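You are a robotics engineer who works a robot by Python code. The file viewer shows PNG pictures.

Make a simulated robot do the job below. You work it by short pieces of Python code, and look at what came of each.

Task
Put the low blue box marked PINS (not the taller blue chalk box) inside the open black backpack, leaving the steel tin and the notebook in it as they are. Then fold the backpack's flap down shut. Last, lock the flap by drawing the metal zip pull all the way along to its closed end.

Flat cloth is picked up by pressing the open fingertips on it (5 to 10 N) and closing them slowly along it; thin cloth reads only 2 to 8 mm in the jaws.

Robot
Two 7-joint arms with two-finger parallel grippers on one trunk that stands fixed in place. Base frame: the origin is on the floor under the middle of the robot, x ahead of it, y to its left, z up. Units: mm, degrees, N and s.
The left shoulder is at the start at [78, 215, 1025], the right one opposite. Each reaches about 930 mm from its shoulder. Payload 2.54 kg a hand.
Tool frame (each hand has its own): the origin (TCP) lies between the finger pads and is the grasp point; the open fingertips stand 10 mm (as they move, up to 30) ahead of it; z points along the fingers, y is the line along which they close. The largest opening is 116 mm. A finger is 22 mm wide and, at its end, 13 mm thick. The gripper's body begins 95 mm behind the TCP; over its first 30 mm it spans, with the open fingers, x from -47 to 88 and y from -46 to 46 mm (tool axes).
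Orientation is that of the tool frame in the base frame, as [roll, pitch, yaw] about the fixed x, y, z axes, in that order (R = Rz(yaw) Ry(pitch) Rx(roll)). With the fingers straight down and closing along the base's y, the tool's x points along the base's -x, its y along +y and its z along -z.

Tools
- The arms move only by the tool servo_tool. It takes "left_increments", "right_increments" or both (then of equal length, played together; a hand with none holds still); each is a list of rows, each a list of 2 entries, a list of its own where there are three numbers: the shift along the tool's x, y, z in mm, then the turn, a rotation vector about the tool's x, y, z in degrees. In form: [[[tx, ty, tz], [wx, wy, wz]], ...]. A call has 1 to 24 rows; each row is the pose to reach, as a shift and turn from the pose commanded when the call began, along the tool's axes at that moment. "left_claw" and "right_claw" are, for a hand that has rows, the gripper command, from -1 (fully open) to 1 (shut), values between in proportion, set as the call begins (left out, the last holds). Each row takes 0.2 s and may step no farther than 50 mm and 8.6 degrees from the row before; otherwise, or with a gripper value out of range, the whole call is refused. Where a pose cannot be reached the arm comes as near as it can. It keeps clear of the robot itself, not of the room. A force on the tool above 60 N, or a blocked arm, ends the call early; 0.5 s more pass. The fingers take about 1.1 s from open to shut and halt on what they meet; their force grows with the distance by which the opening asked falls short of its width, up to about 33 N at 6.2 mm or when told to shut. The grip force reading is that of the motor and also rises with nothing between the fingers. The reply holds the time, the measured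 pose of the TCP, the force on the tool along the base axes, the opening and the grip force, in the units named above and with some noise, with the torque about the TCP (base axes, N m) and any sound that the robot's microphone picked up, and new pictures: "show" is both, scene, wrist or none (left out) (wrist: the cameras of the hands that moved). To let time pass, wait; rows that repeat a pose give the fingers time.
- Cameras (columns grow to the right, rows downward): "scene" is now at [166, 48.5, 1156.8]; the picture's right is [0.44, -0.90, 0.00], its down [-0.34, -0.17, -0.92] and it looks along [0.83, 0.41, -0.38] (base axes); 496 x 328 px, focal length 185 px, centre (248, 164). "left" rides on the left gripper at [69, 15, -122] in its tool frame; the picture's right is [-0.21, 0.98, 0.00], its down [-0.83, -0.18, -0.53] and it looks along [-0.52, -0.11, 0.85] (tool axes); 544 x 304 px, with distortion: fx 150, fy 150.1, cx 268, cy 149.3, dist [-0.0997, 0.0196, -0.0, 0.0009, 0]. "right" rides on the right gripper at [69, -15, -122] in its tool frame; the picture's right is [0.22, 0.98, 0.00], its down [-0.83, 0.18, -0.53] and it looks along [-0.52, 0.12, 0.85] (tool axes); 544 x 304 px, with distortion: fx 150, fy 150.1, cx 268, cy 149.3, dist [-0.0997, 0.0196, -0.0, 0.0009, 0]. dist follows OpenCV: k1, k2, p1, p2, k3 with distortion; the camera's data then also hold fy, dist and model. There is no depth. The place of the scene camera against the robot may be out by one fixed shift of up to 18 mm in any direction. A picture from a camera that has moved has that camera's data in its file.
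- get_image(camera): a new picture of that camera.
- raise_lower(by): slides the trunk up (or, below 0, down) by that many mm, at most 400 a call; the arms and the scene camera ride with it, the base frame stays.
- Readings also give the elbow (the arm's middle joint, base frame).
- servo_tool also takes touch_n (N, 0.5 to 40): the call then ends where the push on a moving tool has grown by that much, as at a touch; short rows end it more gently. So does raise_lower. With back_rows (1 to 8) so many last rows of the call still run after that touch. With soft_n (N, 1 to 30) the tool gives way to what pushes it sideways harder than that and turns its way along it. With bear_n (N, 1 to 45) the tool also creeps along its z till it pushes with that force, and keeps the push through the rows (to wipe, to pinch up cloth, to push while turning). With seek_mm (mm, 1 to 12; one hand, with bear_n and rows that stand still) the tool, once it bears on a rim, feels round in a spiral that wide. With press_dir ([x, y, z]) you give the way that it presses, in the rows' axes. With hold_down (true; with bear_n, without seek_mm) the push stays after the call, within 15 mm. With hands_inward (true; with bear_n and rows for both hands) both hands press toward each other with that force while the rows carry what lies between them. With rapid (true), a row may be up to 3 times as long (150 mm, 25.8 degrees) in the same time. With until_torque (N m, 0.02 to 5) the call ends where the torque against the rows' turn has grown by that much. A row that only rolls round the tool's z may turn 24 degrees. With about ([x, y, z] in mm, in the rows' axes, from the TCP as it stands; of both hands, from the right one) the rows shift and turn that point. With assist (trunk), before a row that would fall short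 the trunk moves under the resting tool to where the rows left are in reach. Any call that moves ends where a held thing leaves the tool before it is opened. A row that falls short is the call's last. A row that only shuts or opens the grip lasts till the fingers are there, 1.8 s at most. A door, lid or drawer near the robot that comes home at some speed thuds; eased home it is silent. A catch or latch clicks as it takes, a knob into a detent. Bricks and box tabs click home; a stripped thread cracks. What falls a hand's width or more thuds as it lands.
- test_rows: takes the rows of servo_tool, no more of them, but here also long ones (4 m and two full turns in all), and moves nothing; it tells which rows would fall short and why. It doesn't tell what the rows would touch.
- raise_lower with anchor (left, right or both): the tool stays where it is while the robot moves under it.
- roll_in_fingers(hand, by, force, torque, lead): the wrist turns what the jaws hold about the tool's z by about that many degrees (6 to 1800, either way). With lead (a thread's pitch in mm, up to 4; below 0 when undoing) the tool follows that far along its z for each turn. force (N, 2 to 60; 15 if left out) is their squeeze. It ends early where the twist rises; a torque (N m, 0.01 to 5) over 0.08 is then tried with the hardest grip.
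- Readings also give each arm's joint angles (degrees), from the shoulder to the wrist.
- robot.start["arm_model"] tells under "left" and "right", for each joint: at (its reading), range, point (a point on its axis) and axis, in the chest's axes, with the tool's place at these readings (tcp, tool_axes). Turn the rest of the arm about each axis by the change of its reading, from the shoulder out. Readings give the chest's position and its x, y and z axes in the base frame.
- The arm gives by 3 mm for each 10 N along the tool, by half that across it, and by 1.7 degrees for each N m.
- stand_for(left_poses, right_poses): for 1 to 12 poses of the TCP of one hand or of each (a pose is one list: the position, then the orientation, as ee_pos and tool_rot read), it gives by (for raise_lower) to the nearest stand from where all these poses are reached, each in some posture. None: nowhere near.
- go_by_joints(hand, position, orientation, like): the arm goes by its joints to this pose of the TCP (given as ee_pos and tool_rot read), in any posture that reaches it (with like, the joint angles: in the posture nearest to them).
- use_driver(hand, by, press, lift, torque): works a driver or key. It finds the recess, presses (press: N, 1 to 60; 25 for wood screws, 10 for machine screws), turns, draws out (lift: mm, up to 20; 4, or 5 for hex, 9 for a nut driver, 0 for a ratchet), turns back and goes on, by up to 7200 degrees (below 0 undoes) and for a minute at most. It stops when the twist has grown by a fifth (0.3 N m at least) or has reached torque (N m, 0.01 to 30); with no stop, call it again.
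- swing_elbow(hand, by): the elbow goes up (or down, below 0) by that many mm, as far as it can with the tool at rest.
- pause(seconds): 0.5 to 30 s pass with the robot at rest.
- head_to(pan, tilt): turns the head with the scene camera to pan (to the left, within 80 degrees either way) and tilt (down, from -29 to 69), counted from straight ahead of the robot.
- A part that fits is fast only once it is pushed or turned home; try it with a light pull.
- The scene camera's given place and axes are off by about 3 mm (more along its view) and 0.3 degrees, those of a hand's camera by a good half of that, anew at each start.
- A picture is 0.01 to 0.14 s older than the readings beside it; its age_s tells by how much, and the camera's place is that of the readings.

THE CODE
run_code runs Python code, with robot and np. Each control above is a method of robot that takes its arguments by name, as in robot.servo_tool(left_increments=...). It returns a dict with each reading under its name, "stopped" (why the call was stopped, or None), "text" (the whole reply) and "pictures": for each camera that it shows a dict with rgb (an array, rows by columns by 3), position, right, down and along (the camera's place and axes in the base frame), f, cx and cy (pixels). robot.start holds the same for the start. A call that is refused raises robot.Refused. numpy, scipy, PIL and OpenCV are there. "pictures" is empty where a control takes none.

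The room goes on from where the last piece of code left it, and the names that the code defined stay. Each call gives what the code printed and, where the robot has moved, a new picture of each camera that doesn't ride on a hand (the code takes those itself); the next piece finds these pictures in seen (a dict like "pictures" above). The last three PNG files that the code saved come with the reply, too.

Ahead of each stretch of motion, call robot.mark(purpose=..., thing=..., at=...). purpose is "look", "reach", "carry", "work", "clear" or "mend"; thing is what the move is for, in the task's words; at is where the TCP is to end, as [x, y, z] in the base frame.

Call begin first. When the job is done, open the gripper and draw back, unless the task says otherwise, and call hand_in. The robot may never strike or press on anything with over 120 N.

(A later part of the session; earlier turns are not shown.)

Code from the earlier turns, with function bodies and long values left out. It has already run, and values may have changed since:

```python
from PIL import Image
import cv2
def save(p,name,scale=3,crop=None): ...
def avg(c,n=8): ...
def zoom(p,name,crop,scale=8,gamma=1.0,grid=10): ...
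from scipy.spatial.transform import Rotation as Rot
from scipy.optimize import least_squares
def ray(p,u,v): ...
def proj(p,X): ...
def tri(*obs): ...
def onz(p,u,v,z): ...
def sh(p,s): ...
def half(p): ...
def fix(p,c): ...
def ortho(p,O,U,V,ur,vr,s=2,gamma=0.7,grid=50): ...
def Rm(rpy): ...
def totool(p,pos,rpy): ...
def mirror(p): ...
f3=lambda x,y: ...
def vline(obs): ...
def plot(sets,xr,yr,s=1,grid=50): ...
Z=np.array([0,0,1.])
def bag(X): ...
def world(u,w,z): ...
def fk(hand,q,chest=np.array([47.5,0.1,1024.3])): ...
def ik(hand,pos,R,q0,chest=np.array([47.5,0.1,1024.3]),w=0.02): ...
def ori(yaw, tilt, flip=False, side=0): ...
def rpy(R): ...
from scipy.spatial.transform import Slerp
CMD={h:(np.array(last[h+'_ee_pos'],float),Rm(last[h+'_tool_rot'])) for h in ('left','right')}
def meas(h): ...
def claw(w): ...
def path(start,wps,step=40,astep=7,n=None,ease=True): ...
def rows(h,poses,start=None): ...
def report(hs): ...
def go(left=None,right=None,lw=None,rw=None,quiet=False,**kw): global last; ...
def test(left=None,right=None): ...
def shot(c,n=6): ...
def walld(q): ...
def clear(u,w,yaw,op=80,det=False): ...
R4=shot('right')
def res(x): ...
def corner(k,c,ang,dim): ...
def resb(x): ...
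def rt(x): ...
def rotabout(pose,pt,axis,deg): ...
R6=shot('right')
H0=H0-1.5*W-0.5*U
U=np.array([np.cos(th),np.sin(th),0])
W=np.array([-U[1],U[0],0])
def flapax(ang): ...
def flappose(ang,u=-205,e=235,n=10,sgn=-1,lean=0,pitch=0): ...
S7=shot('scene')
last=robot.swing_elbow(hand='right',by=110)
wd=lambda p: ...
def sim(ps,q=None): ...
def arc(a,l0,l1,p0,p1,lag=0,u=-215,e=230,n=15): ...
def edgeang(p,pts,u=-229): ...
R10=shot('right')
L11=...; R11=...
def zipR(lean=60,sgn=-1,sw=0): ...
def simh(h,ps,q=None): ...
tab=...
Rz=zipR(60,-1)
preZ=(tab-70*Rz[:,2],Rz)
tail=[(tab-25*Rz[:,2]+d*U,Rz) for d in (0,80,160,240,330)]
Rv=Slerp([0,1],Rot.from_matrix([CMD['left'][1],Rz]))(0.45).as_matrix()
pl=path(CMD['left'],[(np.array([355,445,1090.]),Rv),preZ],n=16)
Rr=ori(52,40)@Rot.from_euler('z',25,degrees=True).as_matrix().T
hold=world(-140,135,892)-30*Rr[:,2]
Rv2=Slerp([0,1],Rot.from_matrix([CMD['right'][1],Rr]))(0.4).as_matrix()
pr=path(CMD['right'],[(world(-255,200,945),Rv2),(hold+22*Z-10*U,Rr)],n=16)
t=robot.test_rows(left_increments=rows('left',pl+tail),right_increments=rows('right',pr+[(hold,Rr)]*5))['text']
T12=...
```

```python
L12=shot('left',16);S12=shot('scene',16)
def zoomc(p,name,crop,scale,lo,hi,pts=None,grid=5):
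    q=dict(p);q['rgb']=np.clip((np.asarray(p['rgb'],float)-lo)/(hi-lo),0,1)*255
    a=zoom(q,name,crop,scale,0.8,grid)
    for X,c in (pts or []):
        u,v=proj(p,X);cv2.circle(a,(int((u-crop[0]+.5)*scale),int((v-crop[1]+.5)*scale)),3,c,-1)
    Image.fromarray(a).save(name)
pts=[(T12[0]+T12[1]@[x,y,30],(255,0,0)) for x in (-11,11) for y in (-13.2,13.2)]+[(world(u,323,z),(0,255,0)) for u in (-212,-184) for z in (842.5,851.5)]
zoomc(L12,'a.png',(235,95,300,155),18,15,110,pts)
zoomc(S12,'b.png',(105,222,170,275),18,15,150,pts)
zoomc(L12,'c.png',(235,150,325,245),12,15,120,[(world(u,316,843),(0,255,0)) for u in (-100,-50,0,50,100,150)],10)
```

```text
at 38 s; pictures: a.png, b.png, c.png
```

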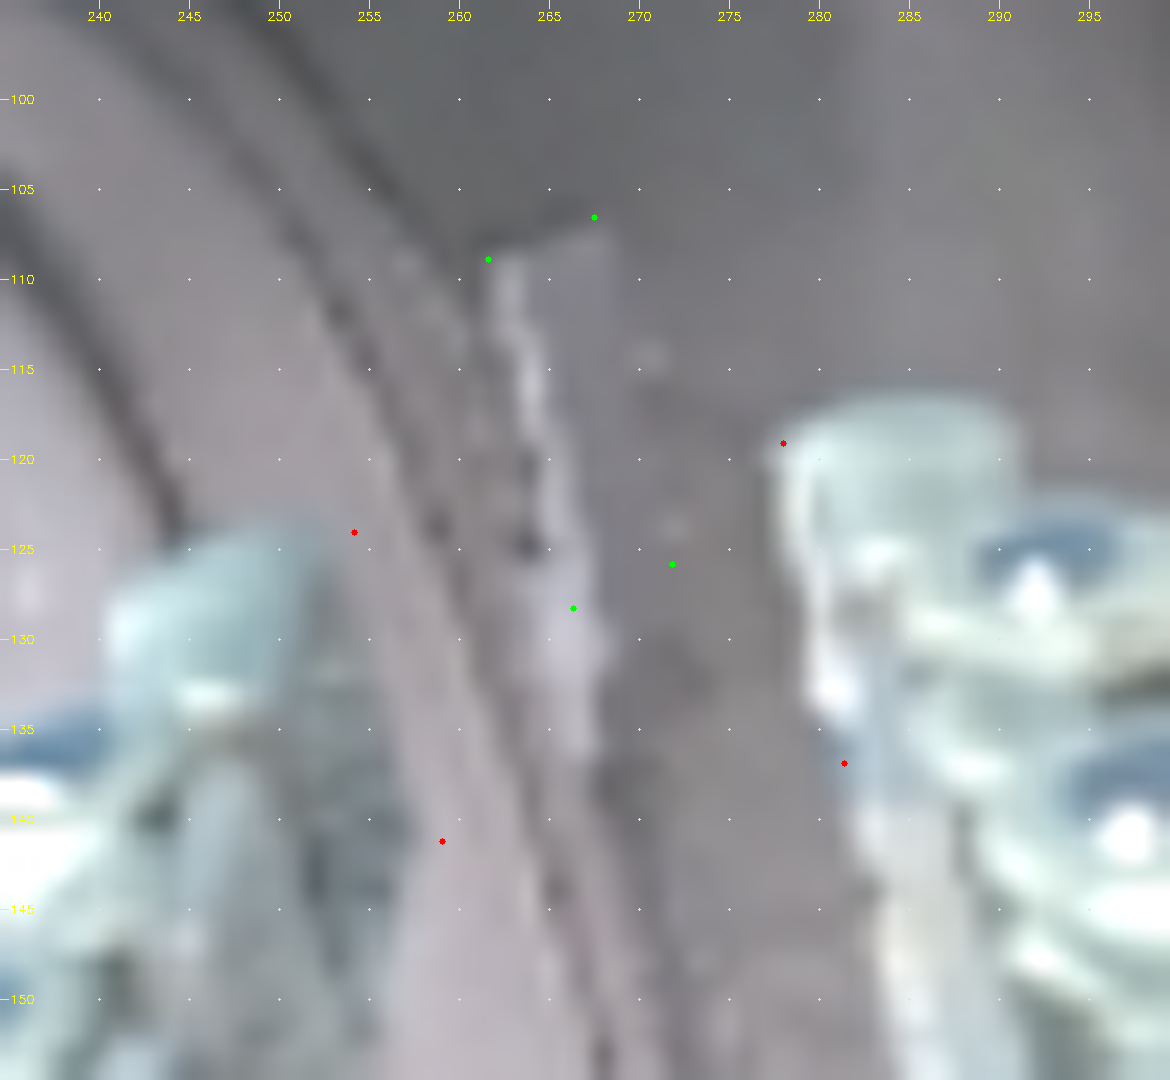

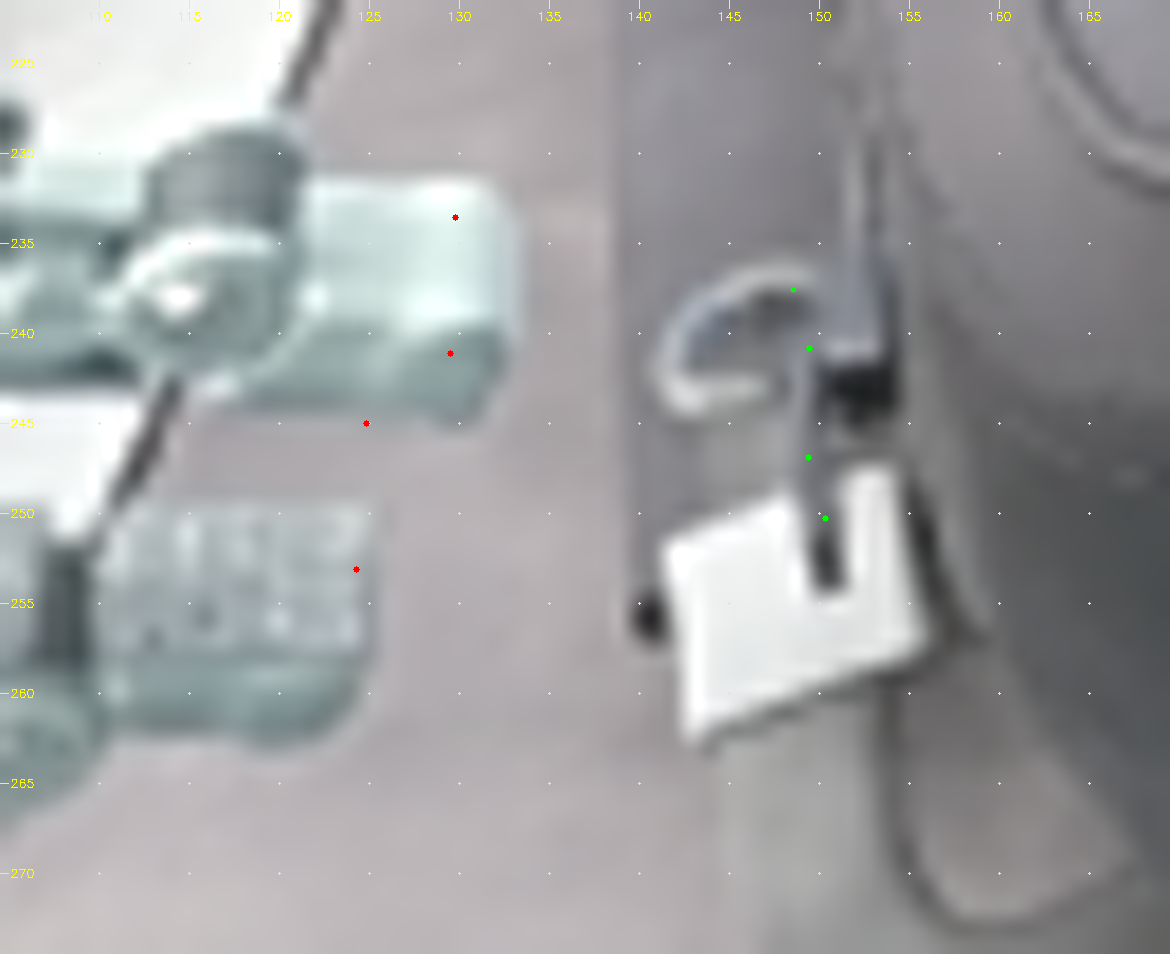

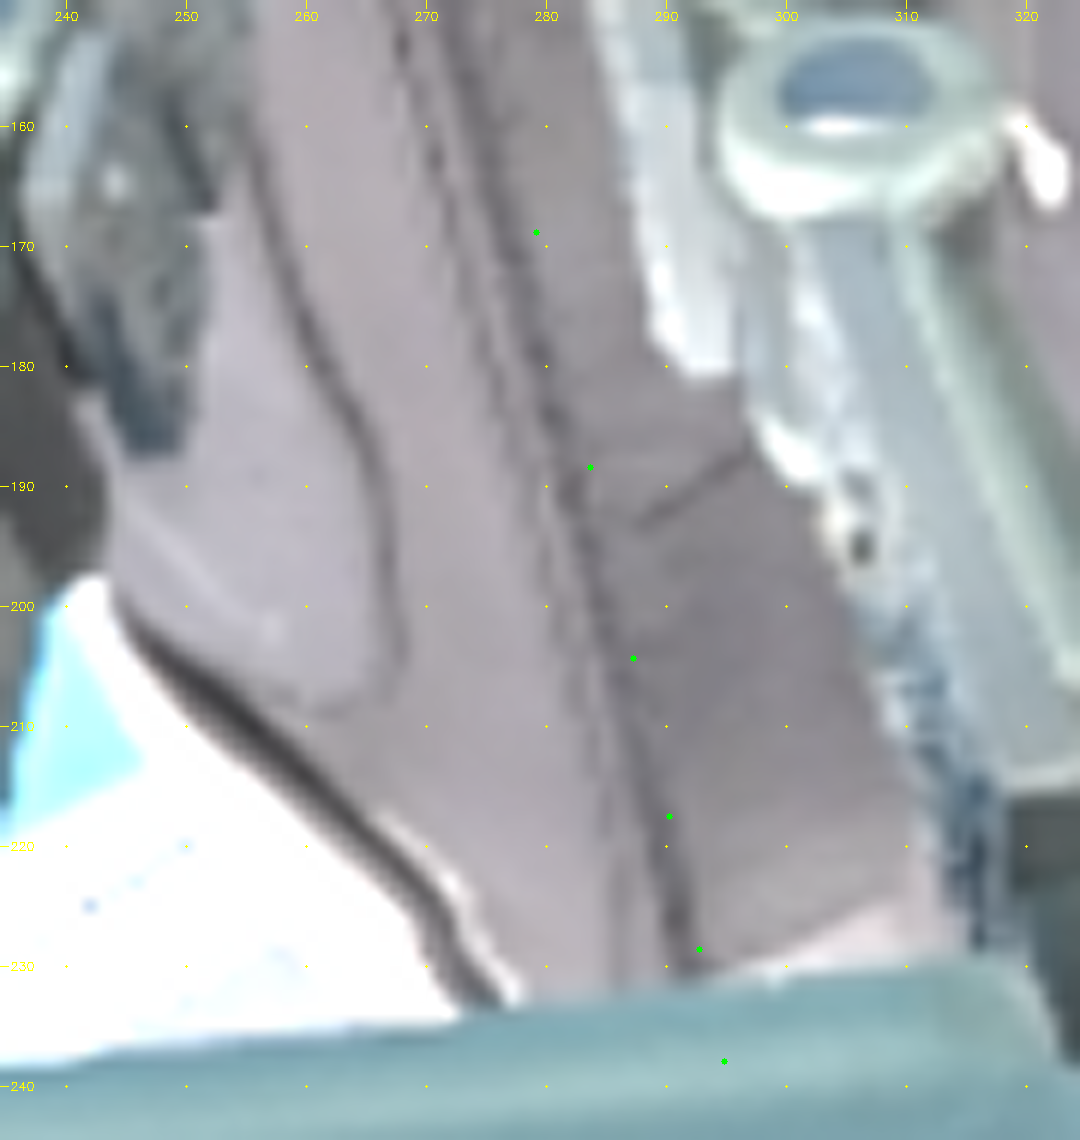

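```python
# local correction of the scene camera from the fingertips
fo=[(T12[0]+T12[1]@[-11,13.2,30],(125.2,249.3)),(T12[0]+T12[1]@[11,13.2,30],(124.8,257.6)),(T12[0]+T12[1]@[11,-13.2,30],(130.5,245))]
o=least_squares(lambda s:np.r_[np.ravel([proj(sh(S12,s),X)-v for X,v in fo]),s*0.05],np.zeros(3));print(o.x,o.fun)
SL=o.x;S12c=sh(S12,SL)
print([bag(onz(S12c,*q,847)) for q in [(151.7,238),(152.2,232),(149.8,244)]])
a=ortho(S12c,H0+846*Z,U,W,(-240,160),(280,360),4,0.6,20);b=ortho(L12,H0+316*W,U,Z,(-240,160),(810,890),4,0.6,20)
c_=ortho(sh(S7,SL),H0+843*Z,U,W,(-240,160),(280,360),4,0.6,20)
Image.fromarray(np.clip((np.vstack([a,c_,b]).astype(float)-60)*2.6,0,255).astype(np.uint8)).save('c.png')
tab=world(-198,323.2,847)
GZ=(tab-24*Rz[:,2],Rz)
go(left=path(CMD['left'],[GZ],n=6),right=path(CMD['right'],[(hold+13*Z-6*U,Rr)],n=6))
robot.mark(purpose='work',thing="backpack's flap",at=list(hold))
go(right=[CMD['right']]*8,bear_n=12,hold_down=True)
print(last['text'][:300])
L13=shot('left',10);S13=shot('scene',10);T13=meas('left')
zoomc(L13,'a.png',(215,85,325,175),11,15,120,None,10)
zoomc(S13,'b.png',(80,150,300,290),6,10,160,None,20)
```

```text
[4.  6.6 3.6] [ 0.2 -0.2  0.1 -0.1 -0.3  0.3  0.2  0.3  0.2]
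[array([-170.9,  318.7,  847. ]), array([-151.8,  316.5,  847. ]), array([-187.1,  323.3,  847. ])]
left err [ 1.8 -0.3  0.7] [0.3 0.1 0. ]
right err [-1.6  0.3 -0.5] [-0.2  0.  -0.2]
t 39.5 stopped None chest [48.2, -0.0, 1024.4]
left [315.3, 361.2, 859.7] bag [-197.2  342.3  859.7] [-120.2, 0.2, -124.5] F [0.0, 1.3, -0.6] T [-0.04, -0.02, -0.02] grip 26.5 0.0 q [150.5, 24.8, 109.2, 140.0, 74.8, 81.2, 91.5] elbow [234.3, 378.4, 1291.0]
right [501.7, 271.1, 927.5] bag [-165.9  137.7  927.5] [-160.5, 35.4, -96.9] F [0.1, -0.1, 0.6] T [-0.02, 0.0, 0.01] grip 0.0 25.2 q [114.6, -2.2, -99.9, 93.6, -97.5, 50.5, -151.3] elbow [395.7, -181.2, 1166.4]
left joints allow a turn about the tool's z of [270.0, -80.0]
right joints allow a turn about the tool's z of [360.0, -20.0]
right err [  5.9   9.2 -12.7] [-0.3  0.1 -0.2]
t 41.3 stopped None chest [46.4, 0.1, 1025.7]
right [509.2, 280.0, 915.3] bag [-154.3  136.5  915.3] [-160.5, 35.3, -96.9] F [-4.9, -6.2, 8.0] T [-0.12, 0.07, 0.0] grip 0.0 25.5 q [112.9, -4.0, -100.8, 90.9, -98.2, 49.7, -152.1] elbow [399.9, -171.3, 1159.8]
left_mean force [-0.08, 0.04, 0.21]
right_mean force [-1.28, -2.62, 2.87]
right_still pressing with 12
right joints allow a turn about the tool's z of [360.0, -20.0]
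t: 41.3
left_ee_pos: [313.2, 359.4, 859.6]
left_tool_rot: [-120.2, 0.3, -124.5]
left_force: [0.1, 0.8, -0.2]
left_mean force: [-0.08, 0.04, 0.21]
left_ft_torque: [-0.02, 0.01, -0.02]
left_grip_width: 26.5
left_grip_force: 0.0
left_joint angles: [150.4, 25.0, 109.2, 140.1, 74.9, 81.1, 91.4]
left_elbo
at 41 s; pictures: scene, c.png, a.png, b.png
```

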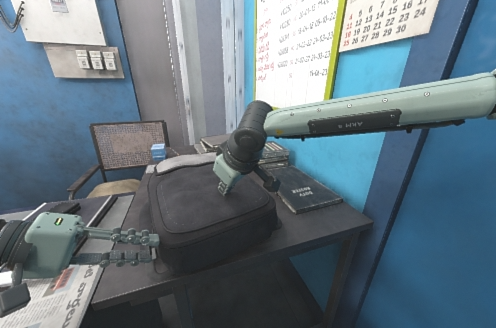

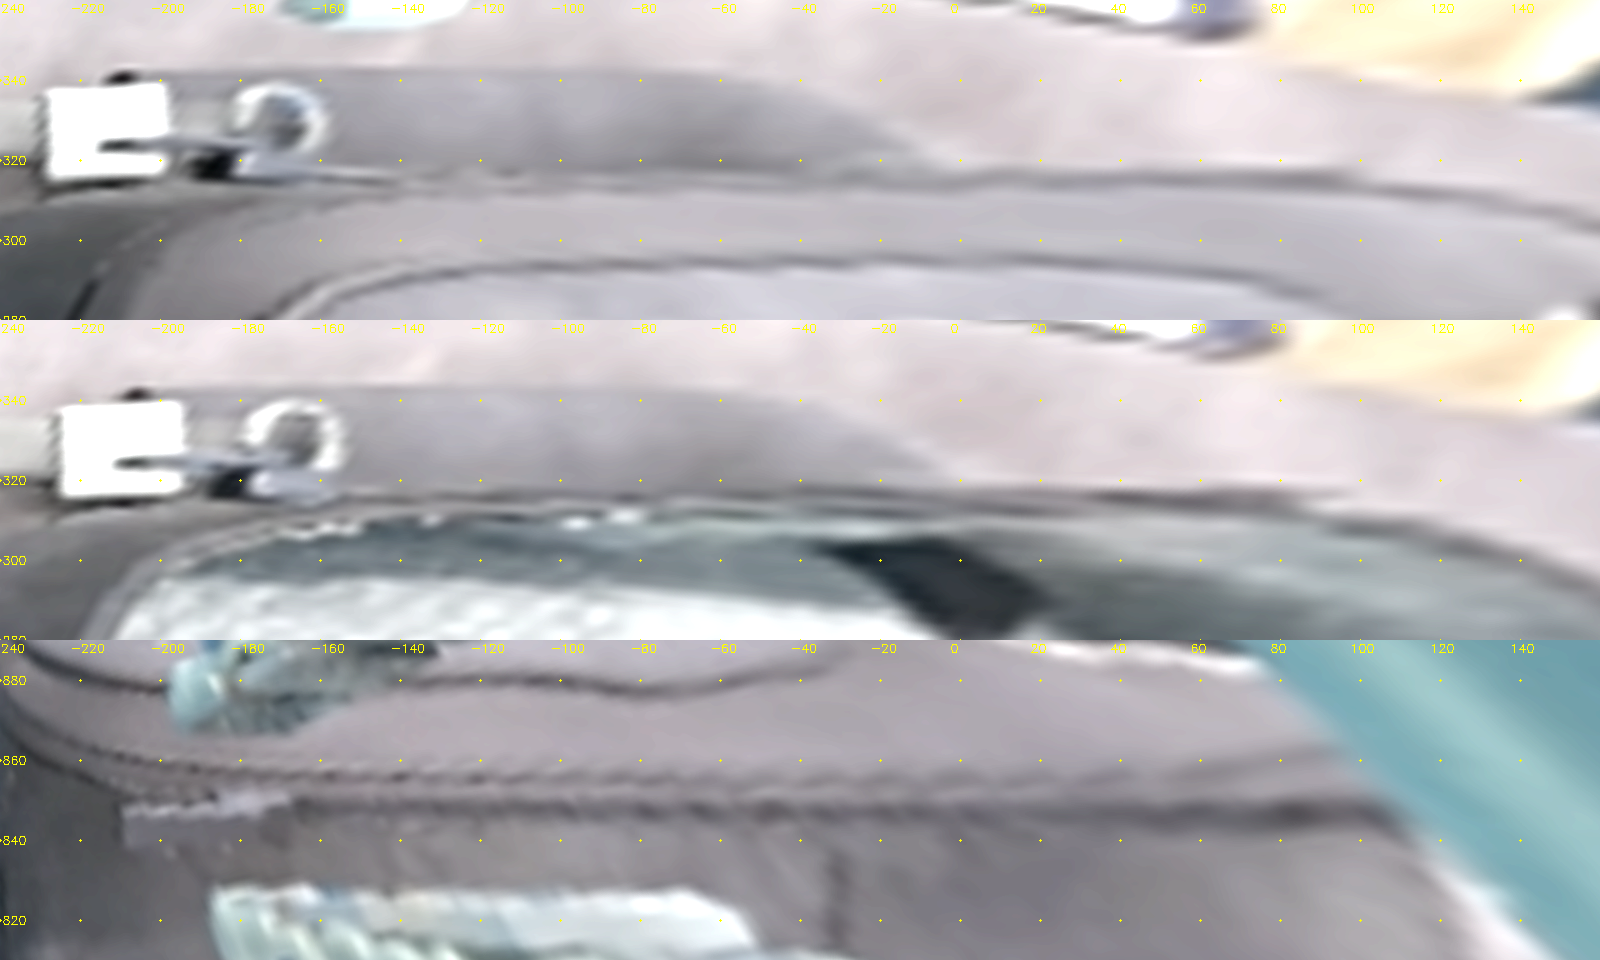

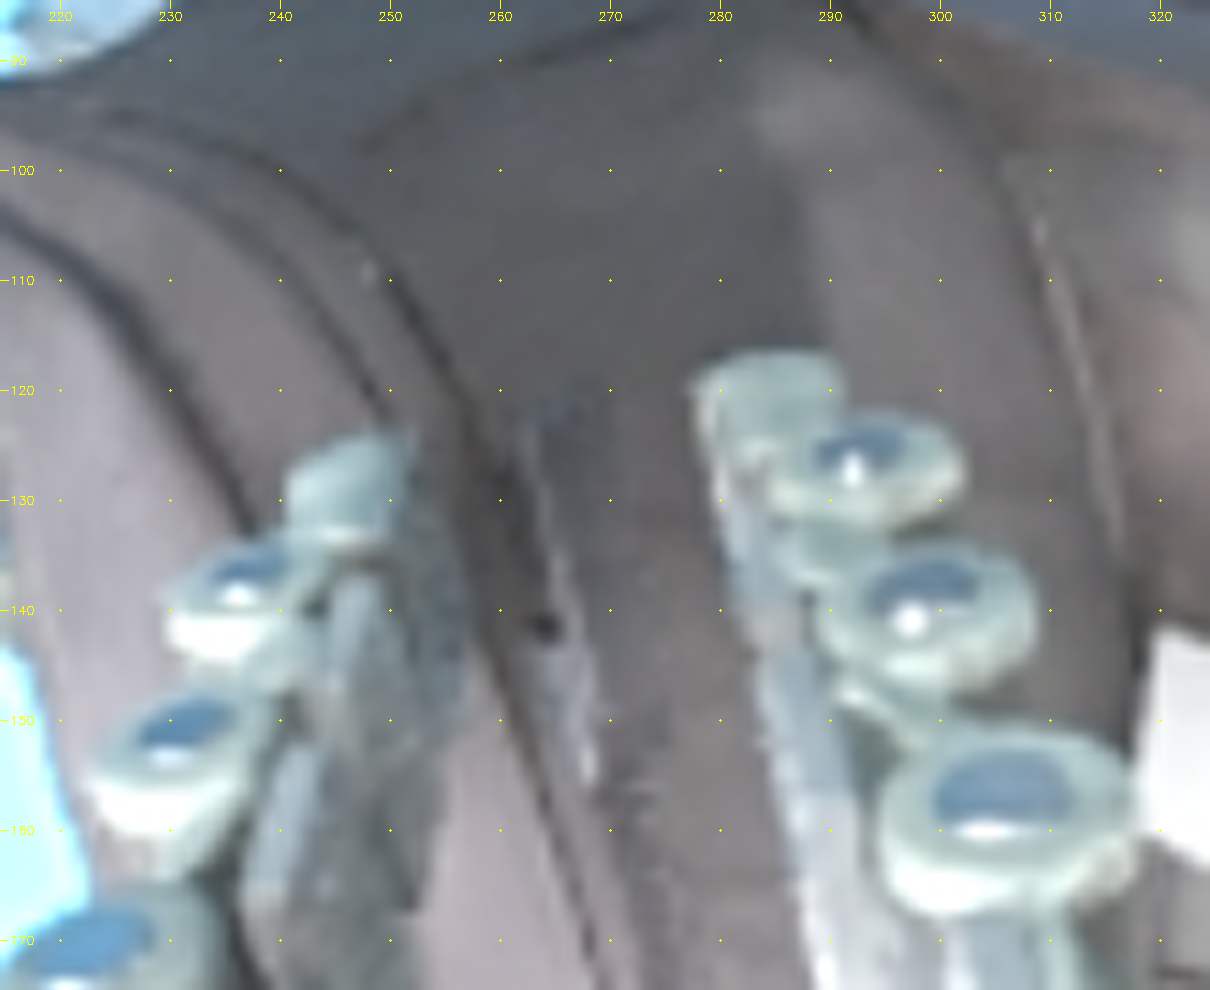

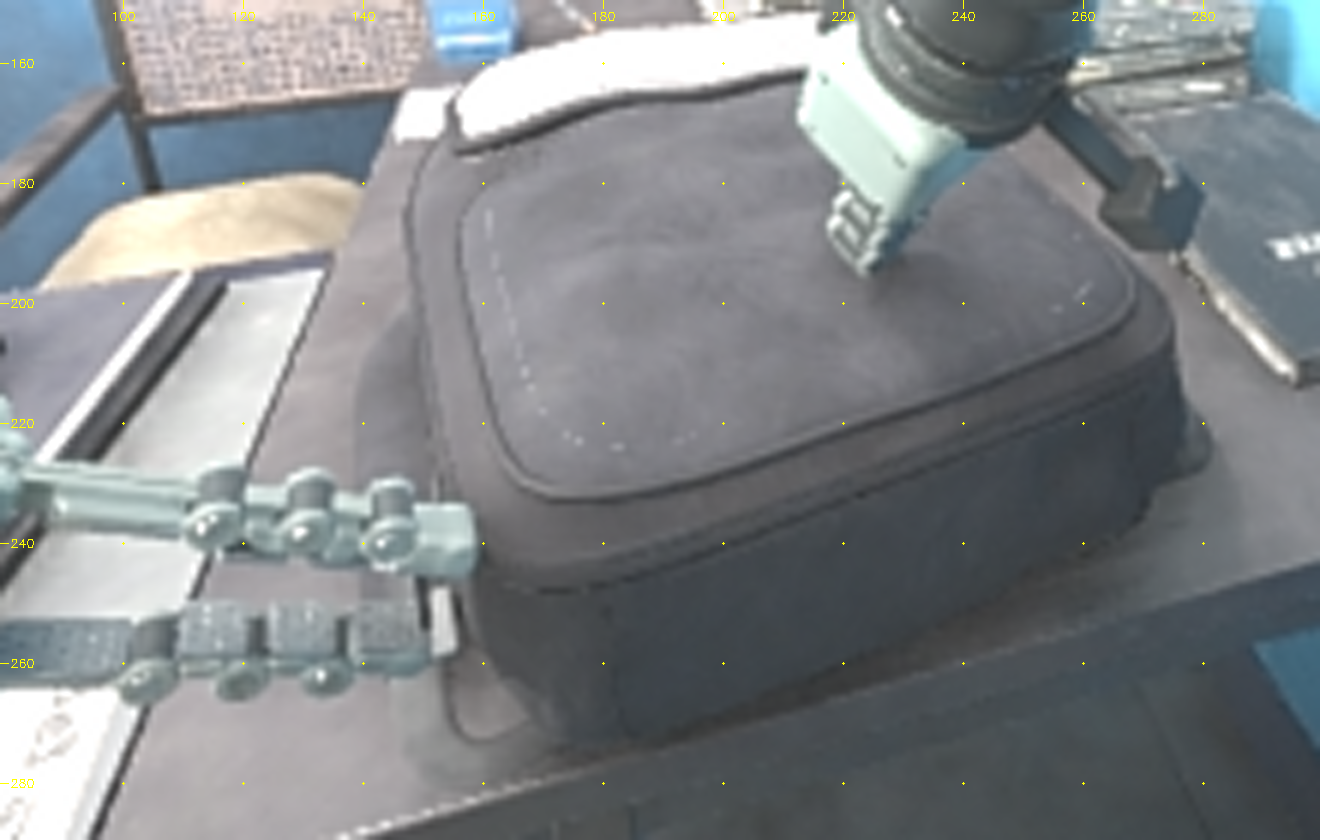

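```python
robot.mark(purpose='work',thing='metal zip pull',at=list(GZ[0]+265*U))
go(left=[CMD['left']],lw=0);report(['right'])
L14=shot('left',10);S14=shot('scene',10);T14=meas('left')
zoomc(L14,'a.png',(215,85,325,175),11,15,120,None,10)
zoomc(S14,'b.png',(80,150,300,290),6,10,160,None,20)
```

```text
left err [ 0.5 -0.6 -1. ] [-0.1  0.1  0. ]
t 43.0 stopped None chest [46.3, 0.2, 1025.6]
left [314.0, 360.9, 858.0] bag [-198.2  343.2  858. ] [-120.0, -0.1, -124.5] F [-4.2, -0.3, -0.7] T [0.03, 0.1, 0.0] grip 10.0 33.0 q [150.3, 25.1, 109.3, 139.9, 74.9, 81.1, 91.6] elbow [236.4, 379.6, 1289.2]
left_mean force [-0.9, 0.28, -0.28]
right_mean force [-4.48, -6.6, 8.57]
right_still pressing with 12
left joints allow a turn about the tool's z of [270.0, -80.0]
t 43.0 stopped None chest [46.3, 0.2, 1025.6]
right [509.6, 281.3, 916.0] bag [-153.   136.9  916. ] [-160.4, 35.5, -96.9] F [-3.8, -5.4, 8.4] T [-0.1, 0.07, -0.02] grip 0.0 25.5 q [112.9, -4.0, -100.8, 90.8, -98.3, 49.7, -152.1] elbow [399.9, -171.3, 1159.8]
left_mean force [-0.9, 0.28, -0.28]
right_mean force [-4.48, -6.6, 8.57]
right_still pressing with 12
left joints allow a turn about the tool's z of [270.0, -80.0]
at 43 s; pictures: scene, a.png, b.png
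```

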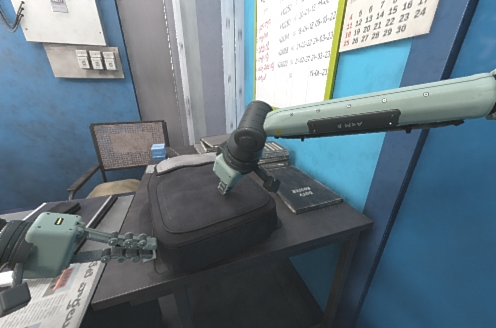

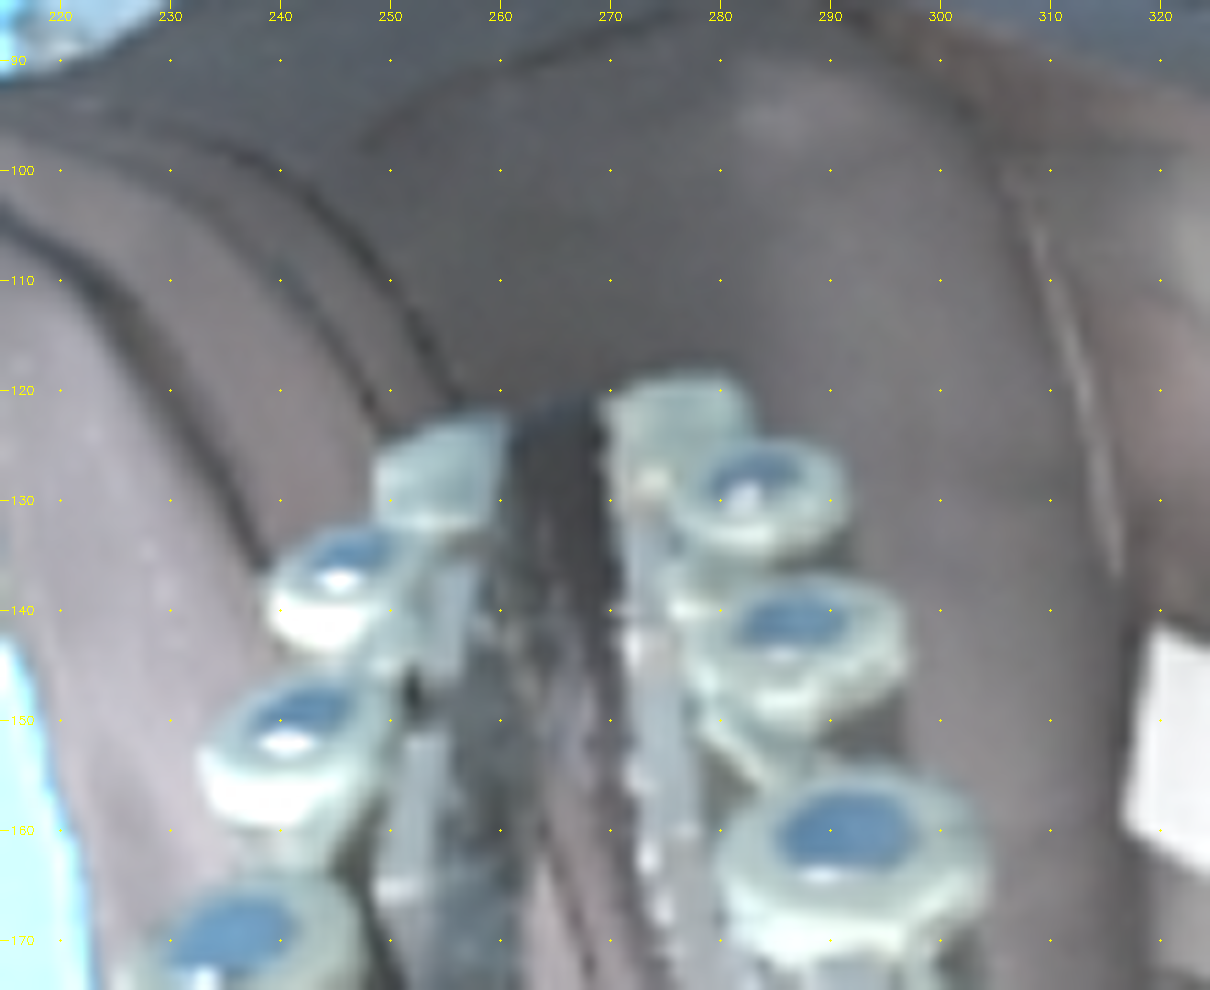

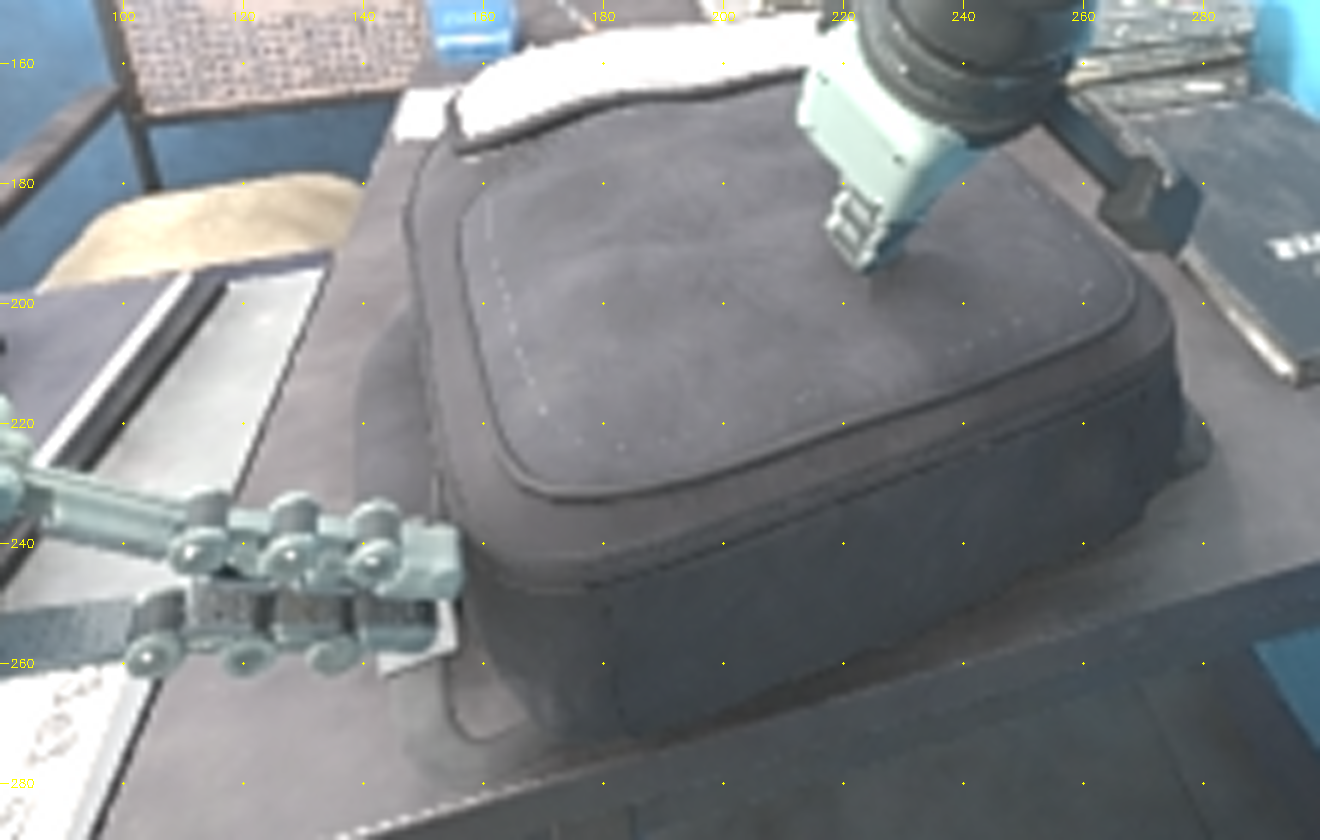

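```python
def fb(h):
    F=np.array(last.get(h+'_force'));print(h,'F bag',F@U,F@W,F[2])
Z0=CMD['left']
go(left=[(Z0[0]+d*U,Rz) for d in np.linspace(5,85,17)],touch_n=12);fb('left');fb('right');print(last['right_ee_pos'])
L15=shot('left',10);S15=shot('scene',10);T15=meas('left')
zoomc(L15,'a.png',(195,65,345,245),6,15,120,None,10)
zoomc(S15,'b.png',(80,150,300,290),6,10,160,None,20)
```

```text
left err [-1.2 -3.5 -1.8] [ 0.5 -0.2 -1.5]
t 46.8 stopped None chest [46.1, 0.2, 1025.9]
left [360.4, 428.1, 857.2] bag [-116.6  343.1  857.2] [-120.1, 0.5, -126.0] F [-4.1, -5.5, 0.1] T [0.4, -0.06, -0.66] grip 10.0 32.8 q [148.0, 27.8, 114.0, 124.6, 75.3, 82.3, 102.6] elbow [241.6, 395.4, 1276.0]
right_still pressing with 12
left joints allow a turn about the tool's z of [280.0, -70.0]
left F bag -6.854959608812901 0.26368307026368343 0.1
right F bag 1.8799115053670112 0.4426428944292882 14.8
[514.3, 287.5, 914.5]
at 47 s; pictures: scene, a.png, b.png
```

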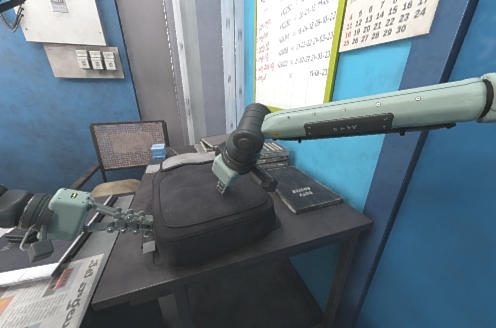

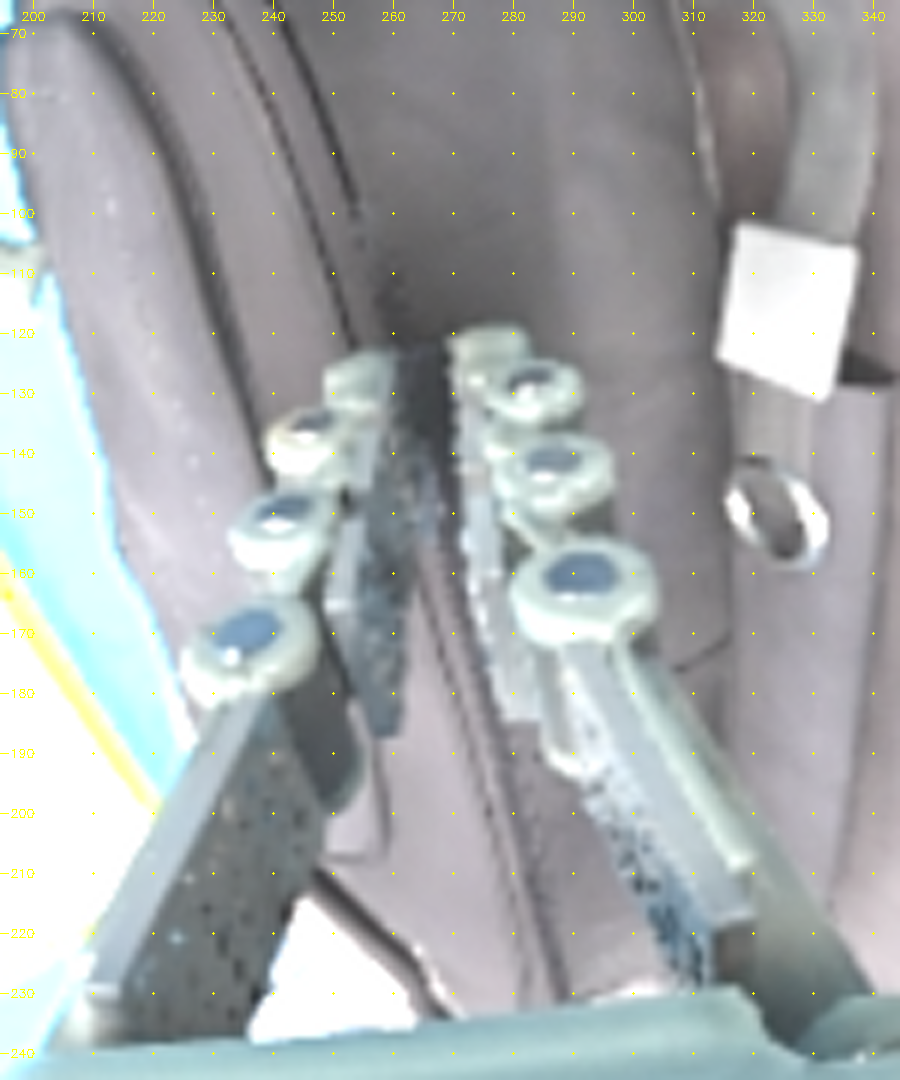

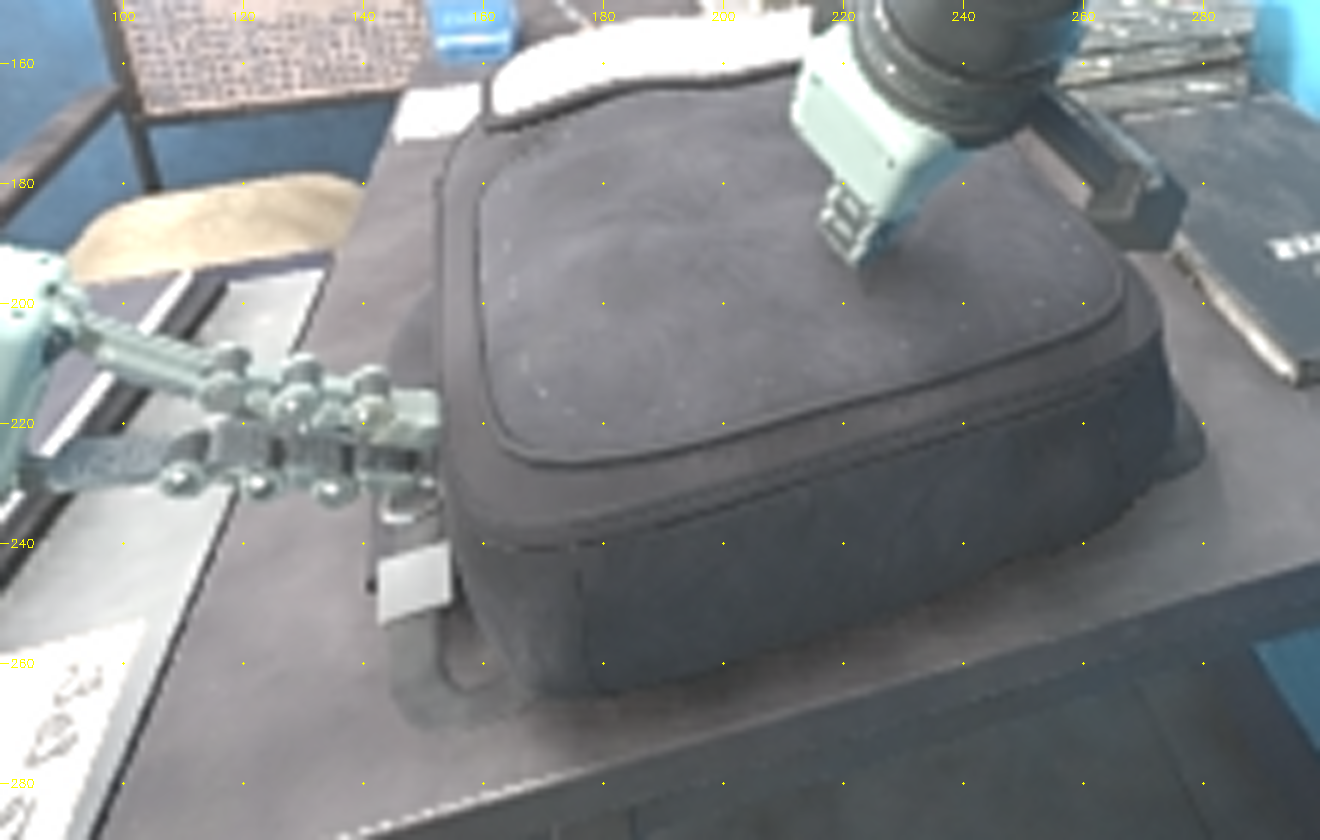

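```python
S15c=sh(S15,SL)
a=ortho(S12c,H0+846*Z,U,W,(-240,160),(270,360),4,0.6,20);b=ortho(S15c,H0+846*Z,U,W,(-240,160),(270,360),4,0.6,20)
c_=ortho(L15,H0+846*Z,U,W,(-240,160),(270,360),4,0.6,20);d_=ortho(L12,H0+846*Z,U,W,(-240,160),(270,360),4,0.6,20)
Image.fromarray(np.clip((np.vstack([a,b,d_,c_]).astype(float)-60)*2.2,0,255).astype(np.uint8)).save('c.png')
for p,pts in ((S12c,[(141.3,251.5),(142.8,262.5),(156,257.5),(154,247.3)]),(S15c,[(142.3,243.7),(142.5,253.5),(154.7,249.5),(154,239.7)])):
    print(bag(np.array([onz(p,*q,763) for q in pts])).mean(0))
R15=shot('right');zoom(R15,'a.png',(0,0,544,304),3,0.7,20)
```

```text
[-123.7  337.6  763. ]
[-94.8 337.  763. ]
at 47 s; pictures: c.png, a.png
```

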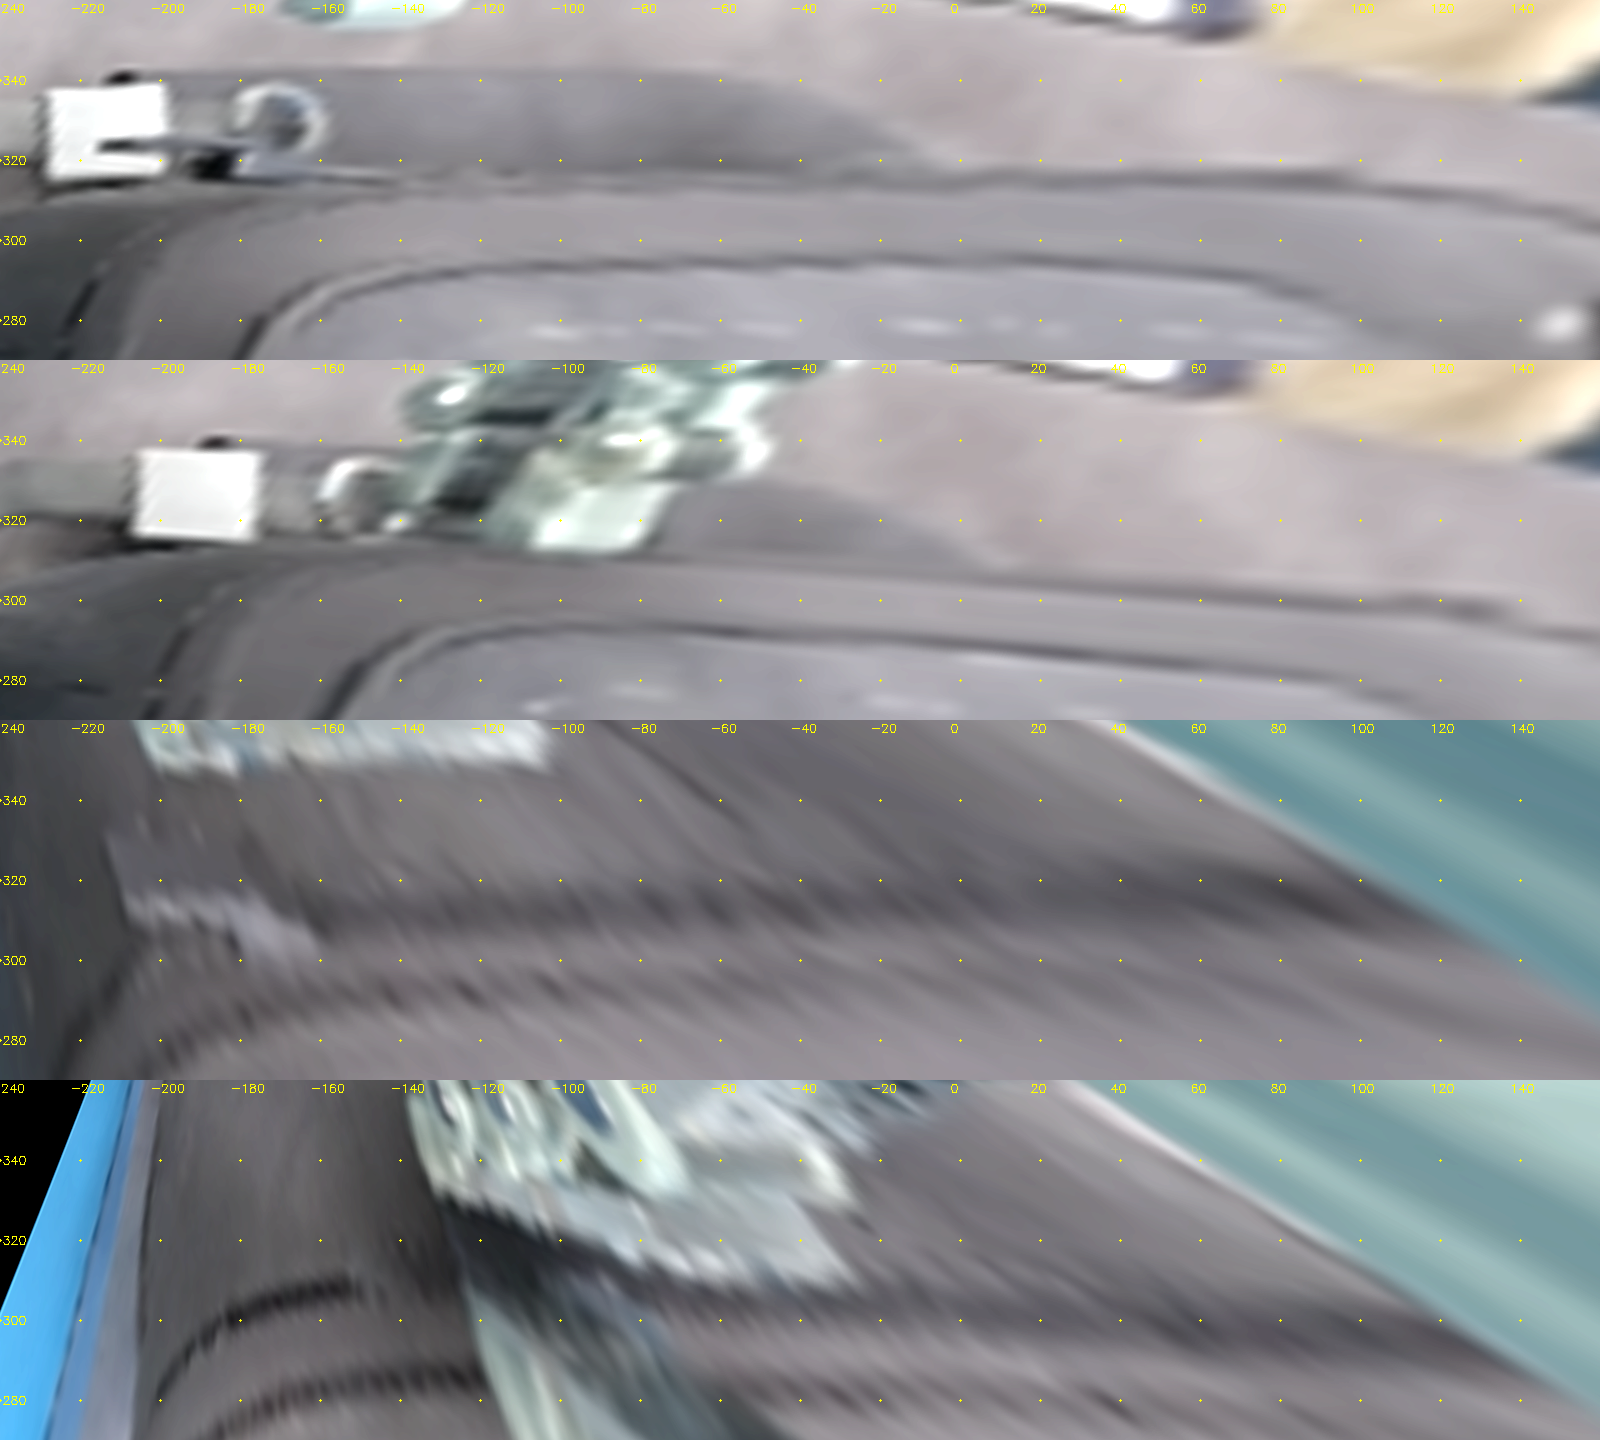

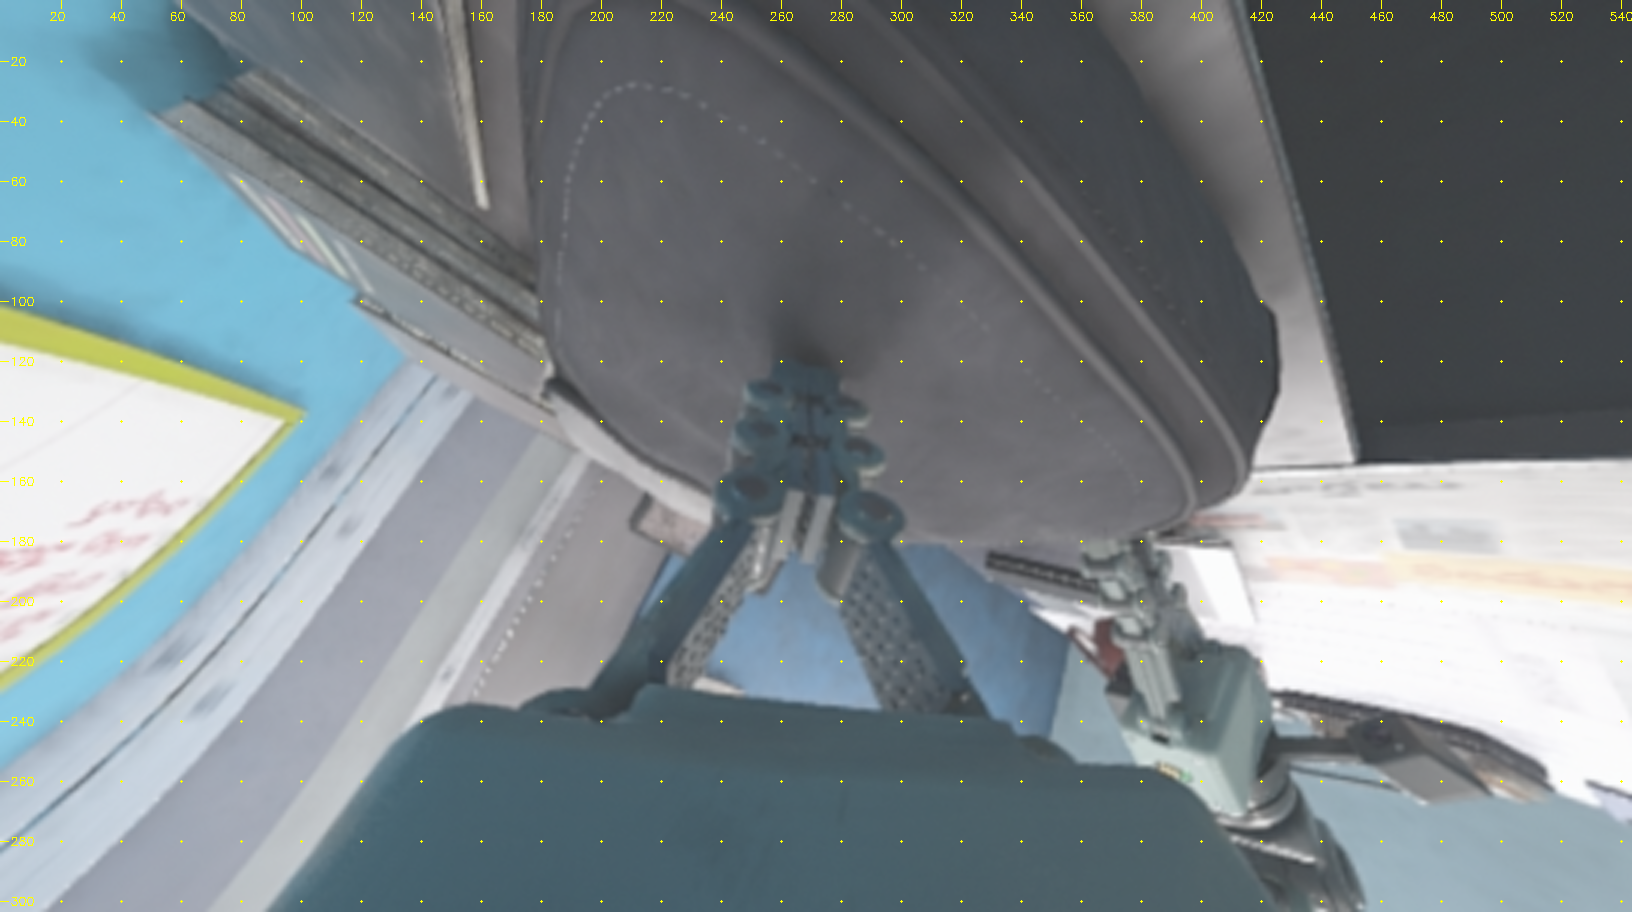

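```python
CMD['right']=meas('right')
pd=[float(x) for x in CMD['right'][1].T@(-Z)]
go(right=[CMD['right']]*3,bear_n=22,hold_down=True,press_dir=pd);fb('right');fb('left')
Q=Rot.from_euler('z',-3.4,degrees=True).as_matrix();U3=Q@U
Z1=CMD['left']
ps=[(Z1[0]+d*U3,Rot.from_euler('z',-3*min(1,d/25),degrees=True).as_matrix()@Rz) for d in np.linspace(5,110,22)]
go(left=ps,touch_n=8);fb('left');fb('right');print(last['right_ee_pos'])
L16=shot('left',10);S16=shot('scene',10);T16=meas('left')
zoomc(L16,'a.png',(195,45,345,245),5,15,120,None,10)
zoomc(S16,'b.png',(80,130,300,290),6,10,160,None,20)
a=ortho(S15c,H0+846*Z,U,W,(-240,160),(270,360),4,0.6,20);b=ortho(sh(S16,SL),H0+846*Z,U,W,(-240,160),(270,360),4,0.6,20)
Image.fromarray(np.clip((np.vstack([a,b]).astype(float)-60)*2.2,0,255).astype(np.uint8)).save('c.png')
```

```text
right err [-0.1 -0.1 -0.3] [ 0.1 -0.2 -0.1]
t 47.6 stopped None chest [46.0, 0.1, 1026.0]
right [514.2, 287.4, 914.2] bag [-145.4  136.6  914.2] [-159.5, 36.6, -96.3] F [1.2, 1.3, 20.7] T [0.19, -0.17, 0.04] grip 0.0 25.4 q [112.3, -4.7, -101.2, 90.0, -100.1, 48.5, -151.2] elbow [399.0, -167.1, 1153.2]
left_mean force [-3.5, -4.11, -0.09]
right_mean force [0.94, 1.34, 18.66]
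right_still pressing with 22
right joints allow a turn about the tool's z of [360.0, -20.0]
right F bag 1.75105152951842 -0.25262331834413604 20.7
left F bag -4.9648548367397956 -0.014712243250170797 0.1
left err [-42.3 -59.   -1.7] [ 1.3 -1.1 -2.1]
t 50.1 stopped stopped in row 10 (left hand): the force on the tool changed by as much as was asked; the commanded pose now lies on the row's line, as far along as the tool got chest [46.0, 0.5, 1026.0]
left [386.9, 459.4, 857.3] bag [-75.7 338.9 857.3] [-119.9, 1.7, -129.6] F [0.3, 3.4, 0.2] T [0.27, -0.15, -0.04] grip 10.0 33.4 q [145.5, 30.1, 116.9, 115.0, 73.7, 84.2, 106.9] elbow [251.8, 406.5, 1261.2]
right_still pressing with 22
left joints allow a turn about the tool's z of [290.0, -60.0]
stopped in row 10 (left hand) the force on the tool changed by as much as was asked; the commanded pose now lies on the row's line, as far along as the tool got
left F bag 2.971950912392303 1.678543348957827 0.2
right F bag 1.7048930009365146 1.050399854987464 21.9
[514.5, 288.4, 912.2]
at 50 s; pictures: scene, a.png, b.png, c.png
```

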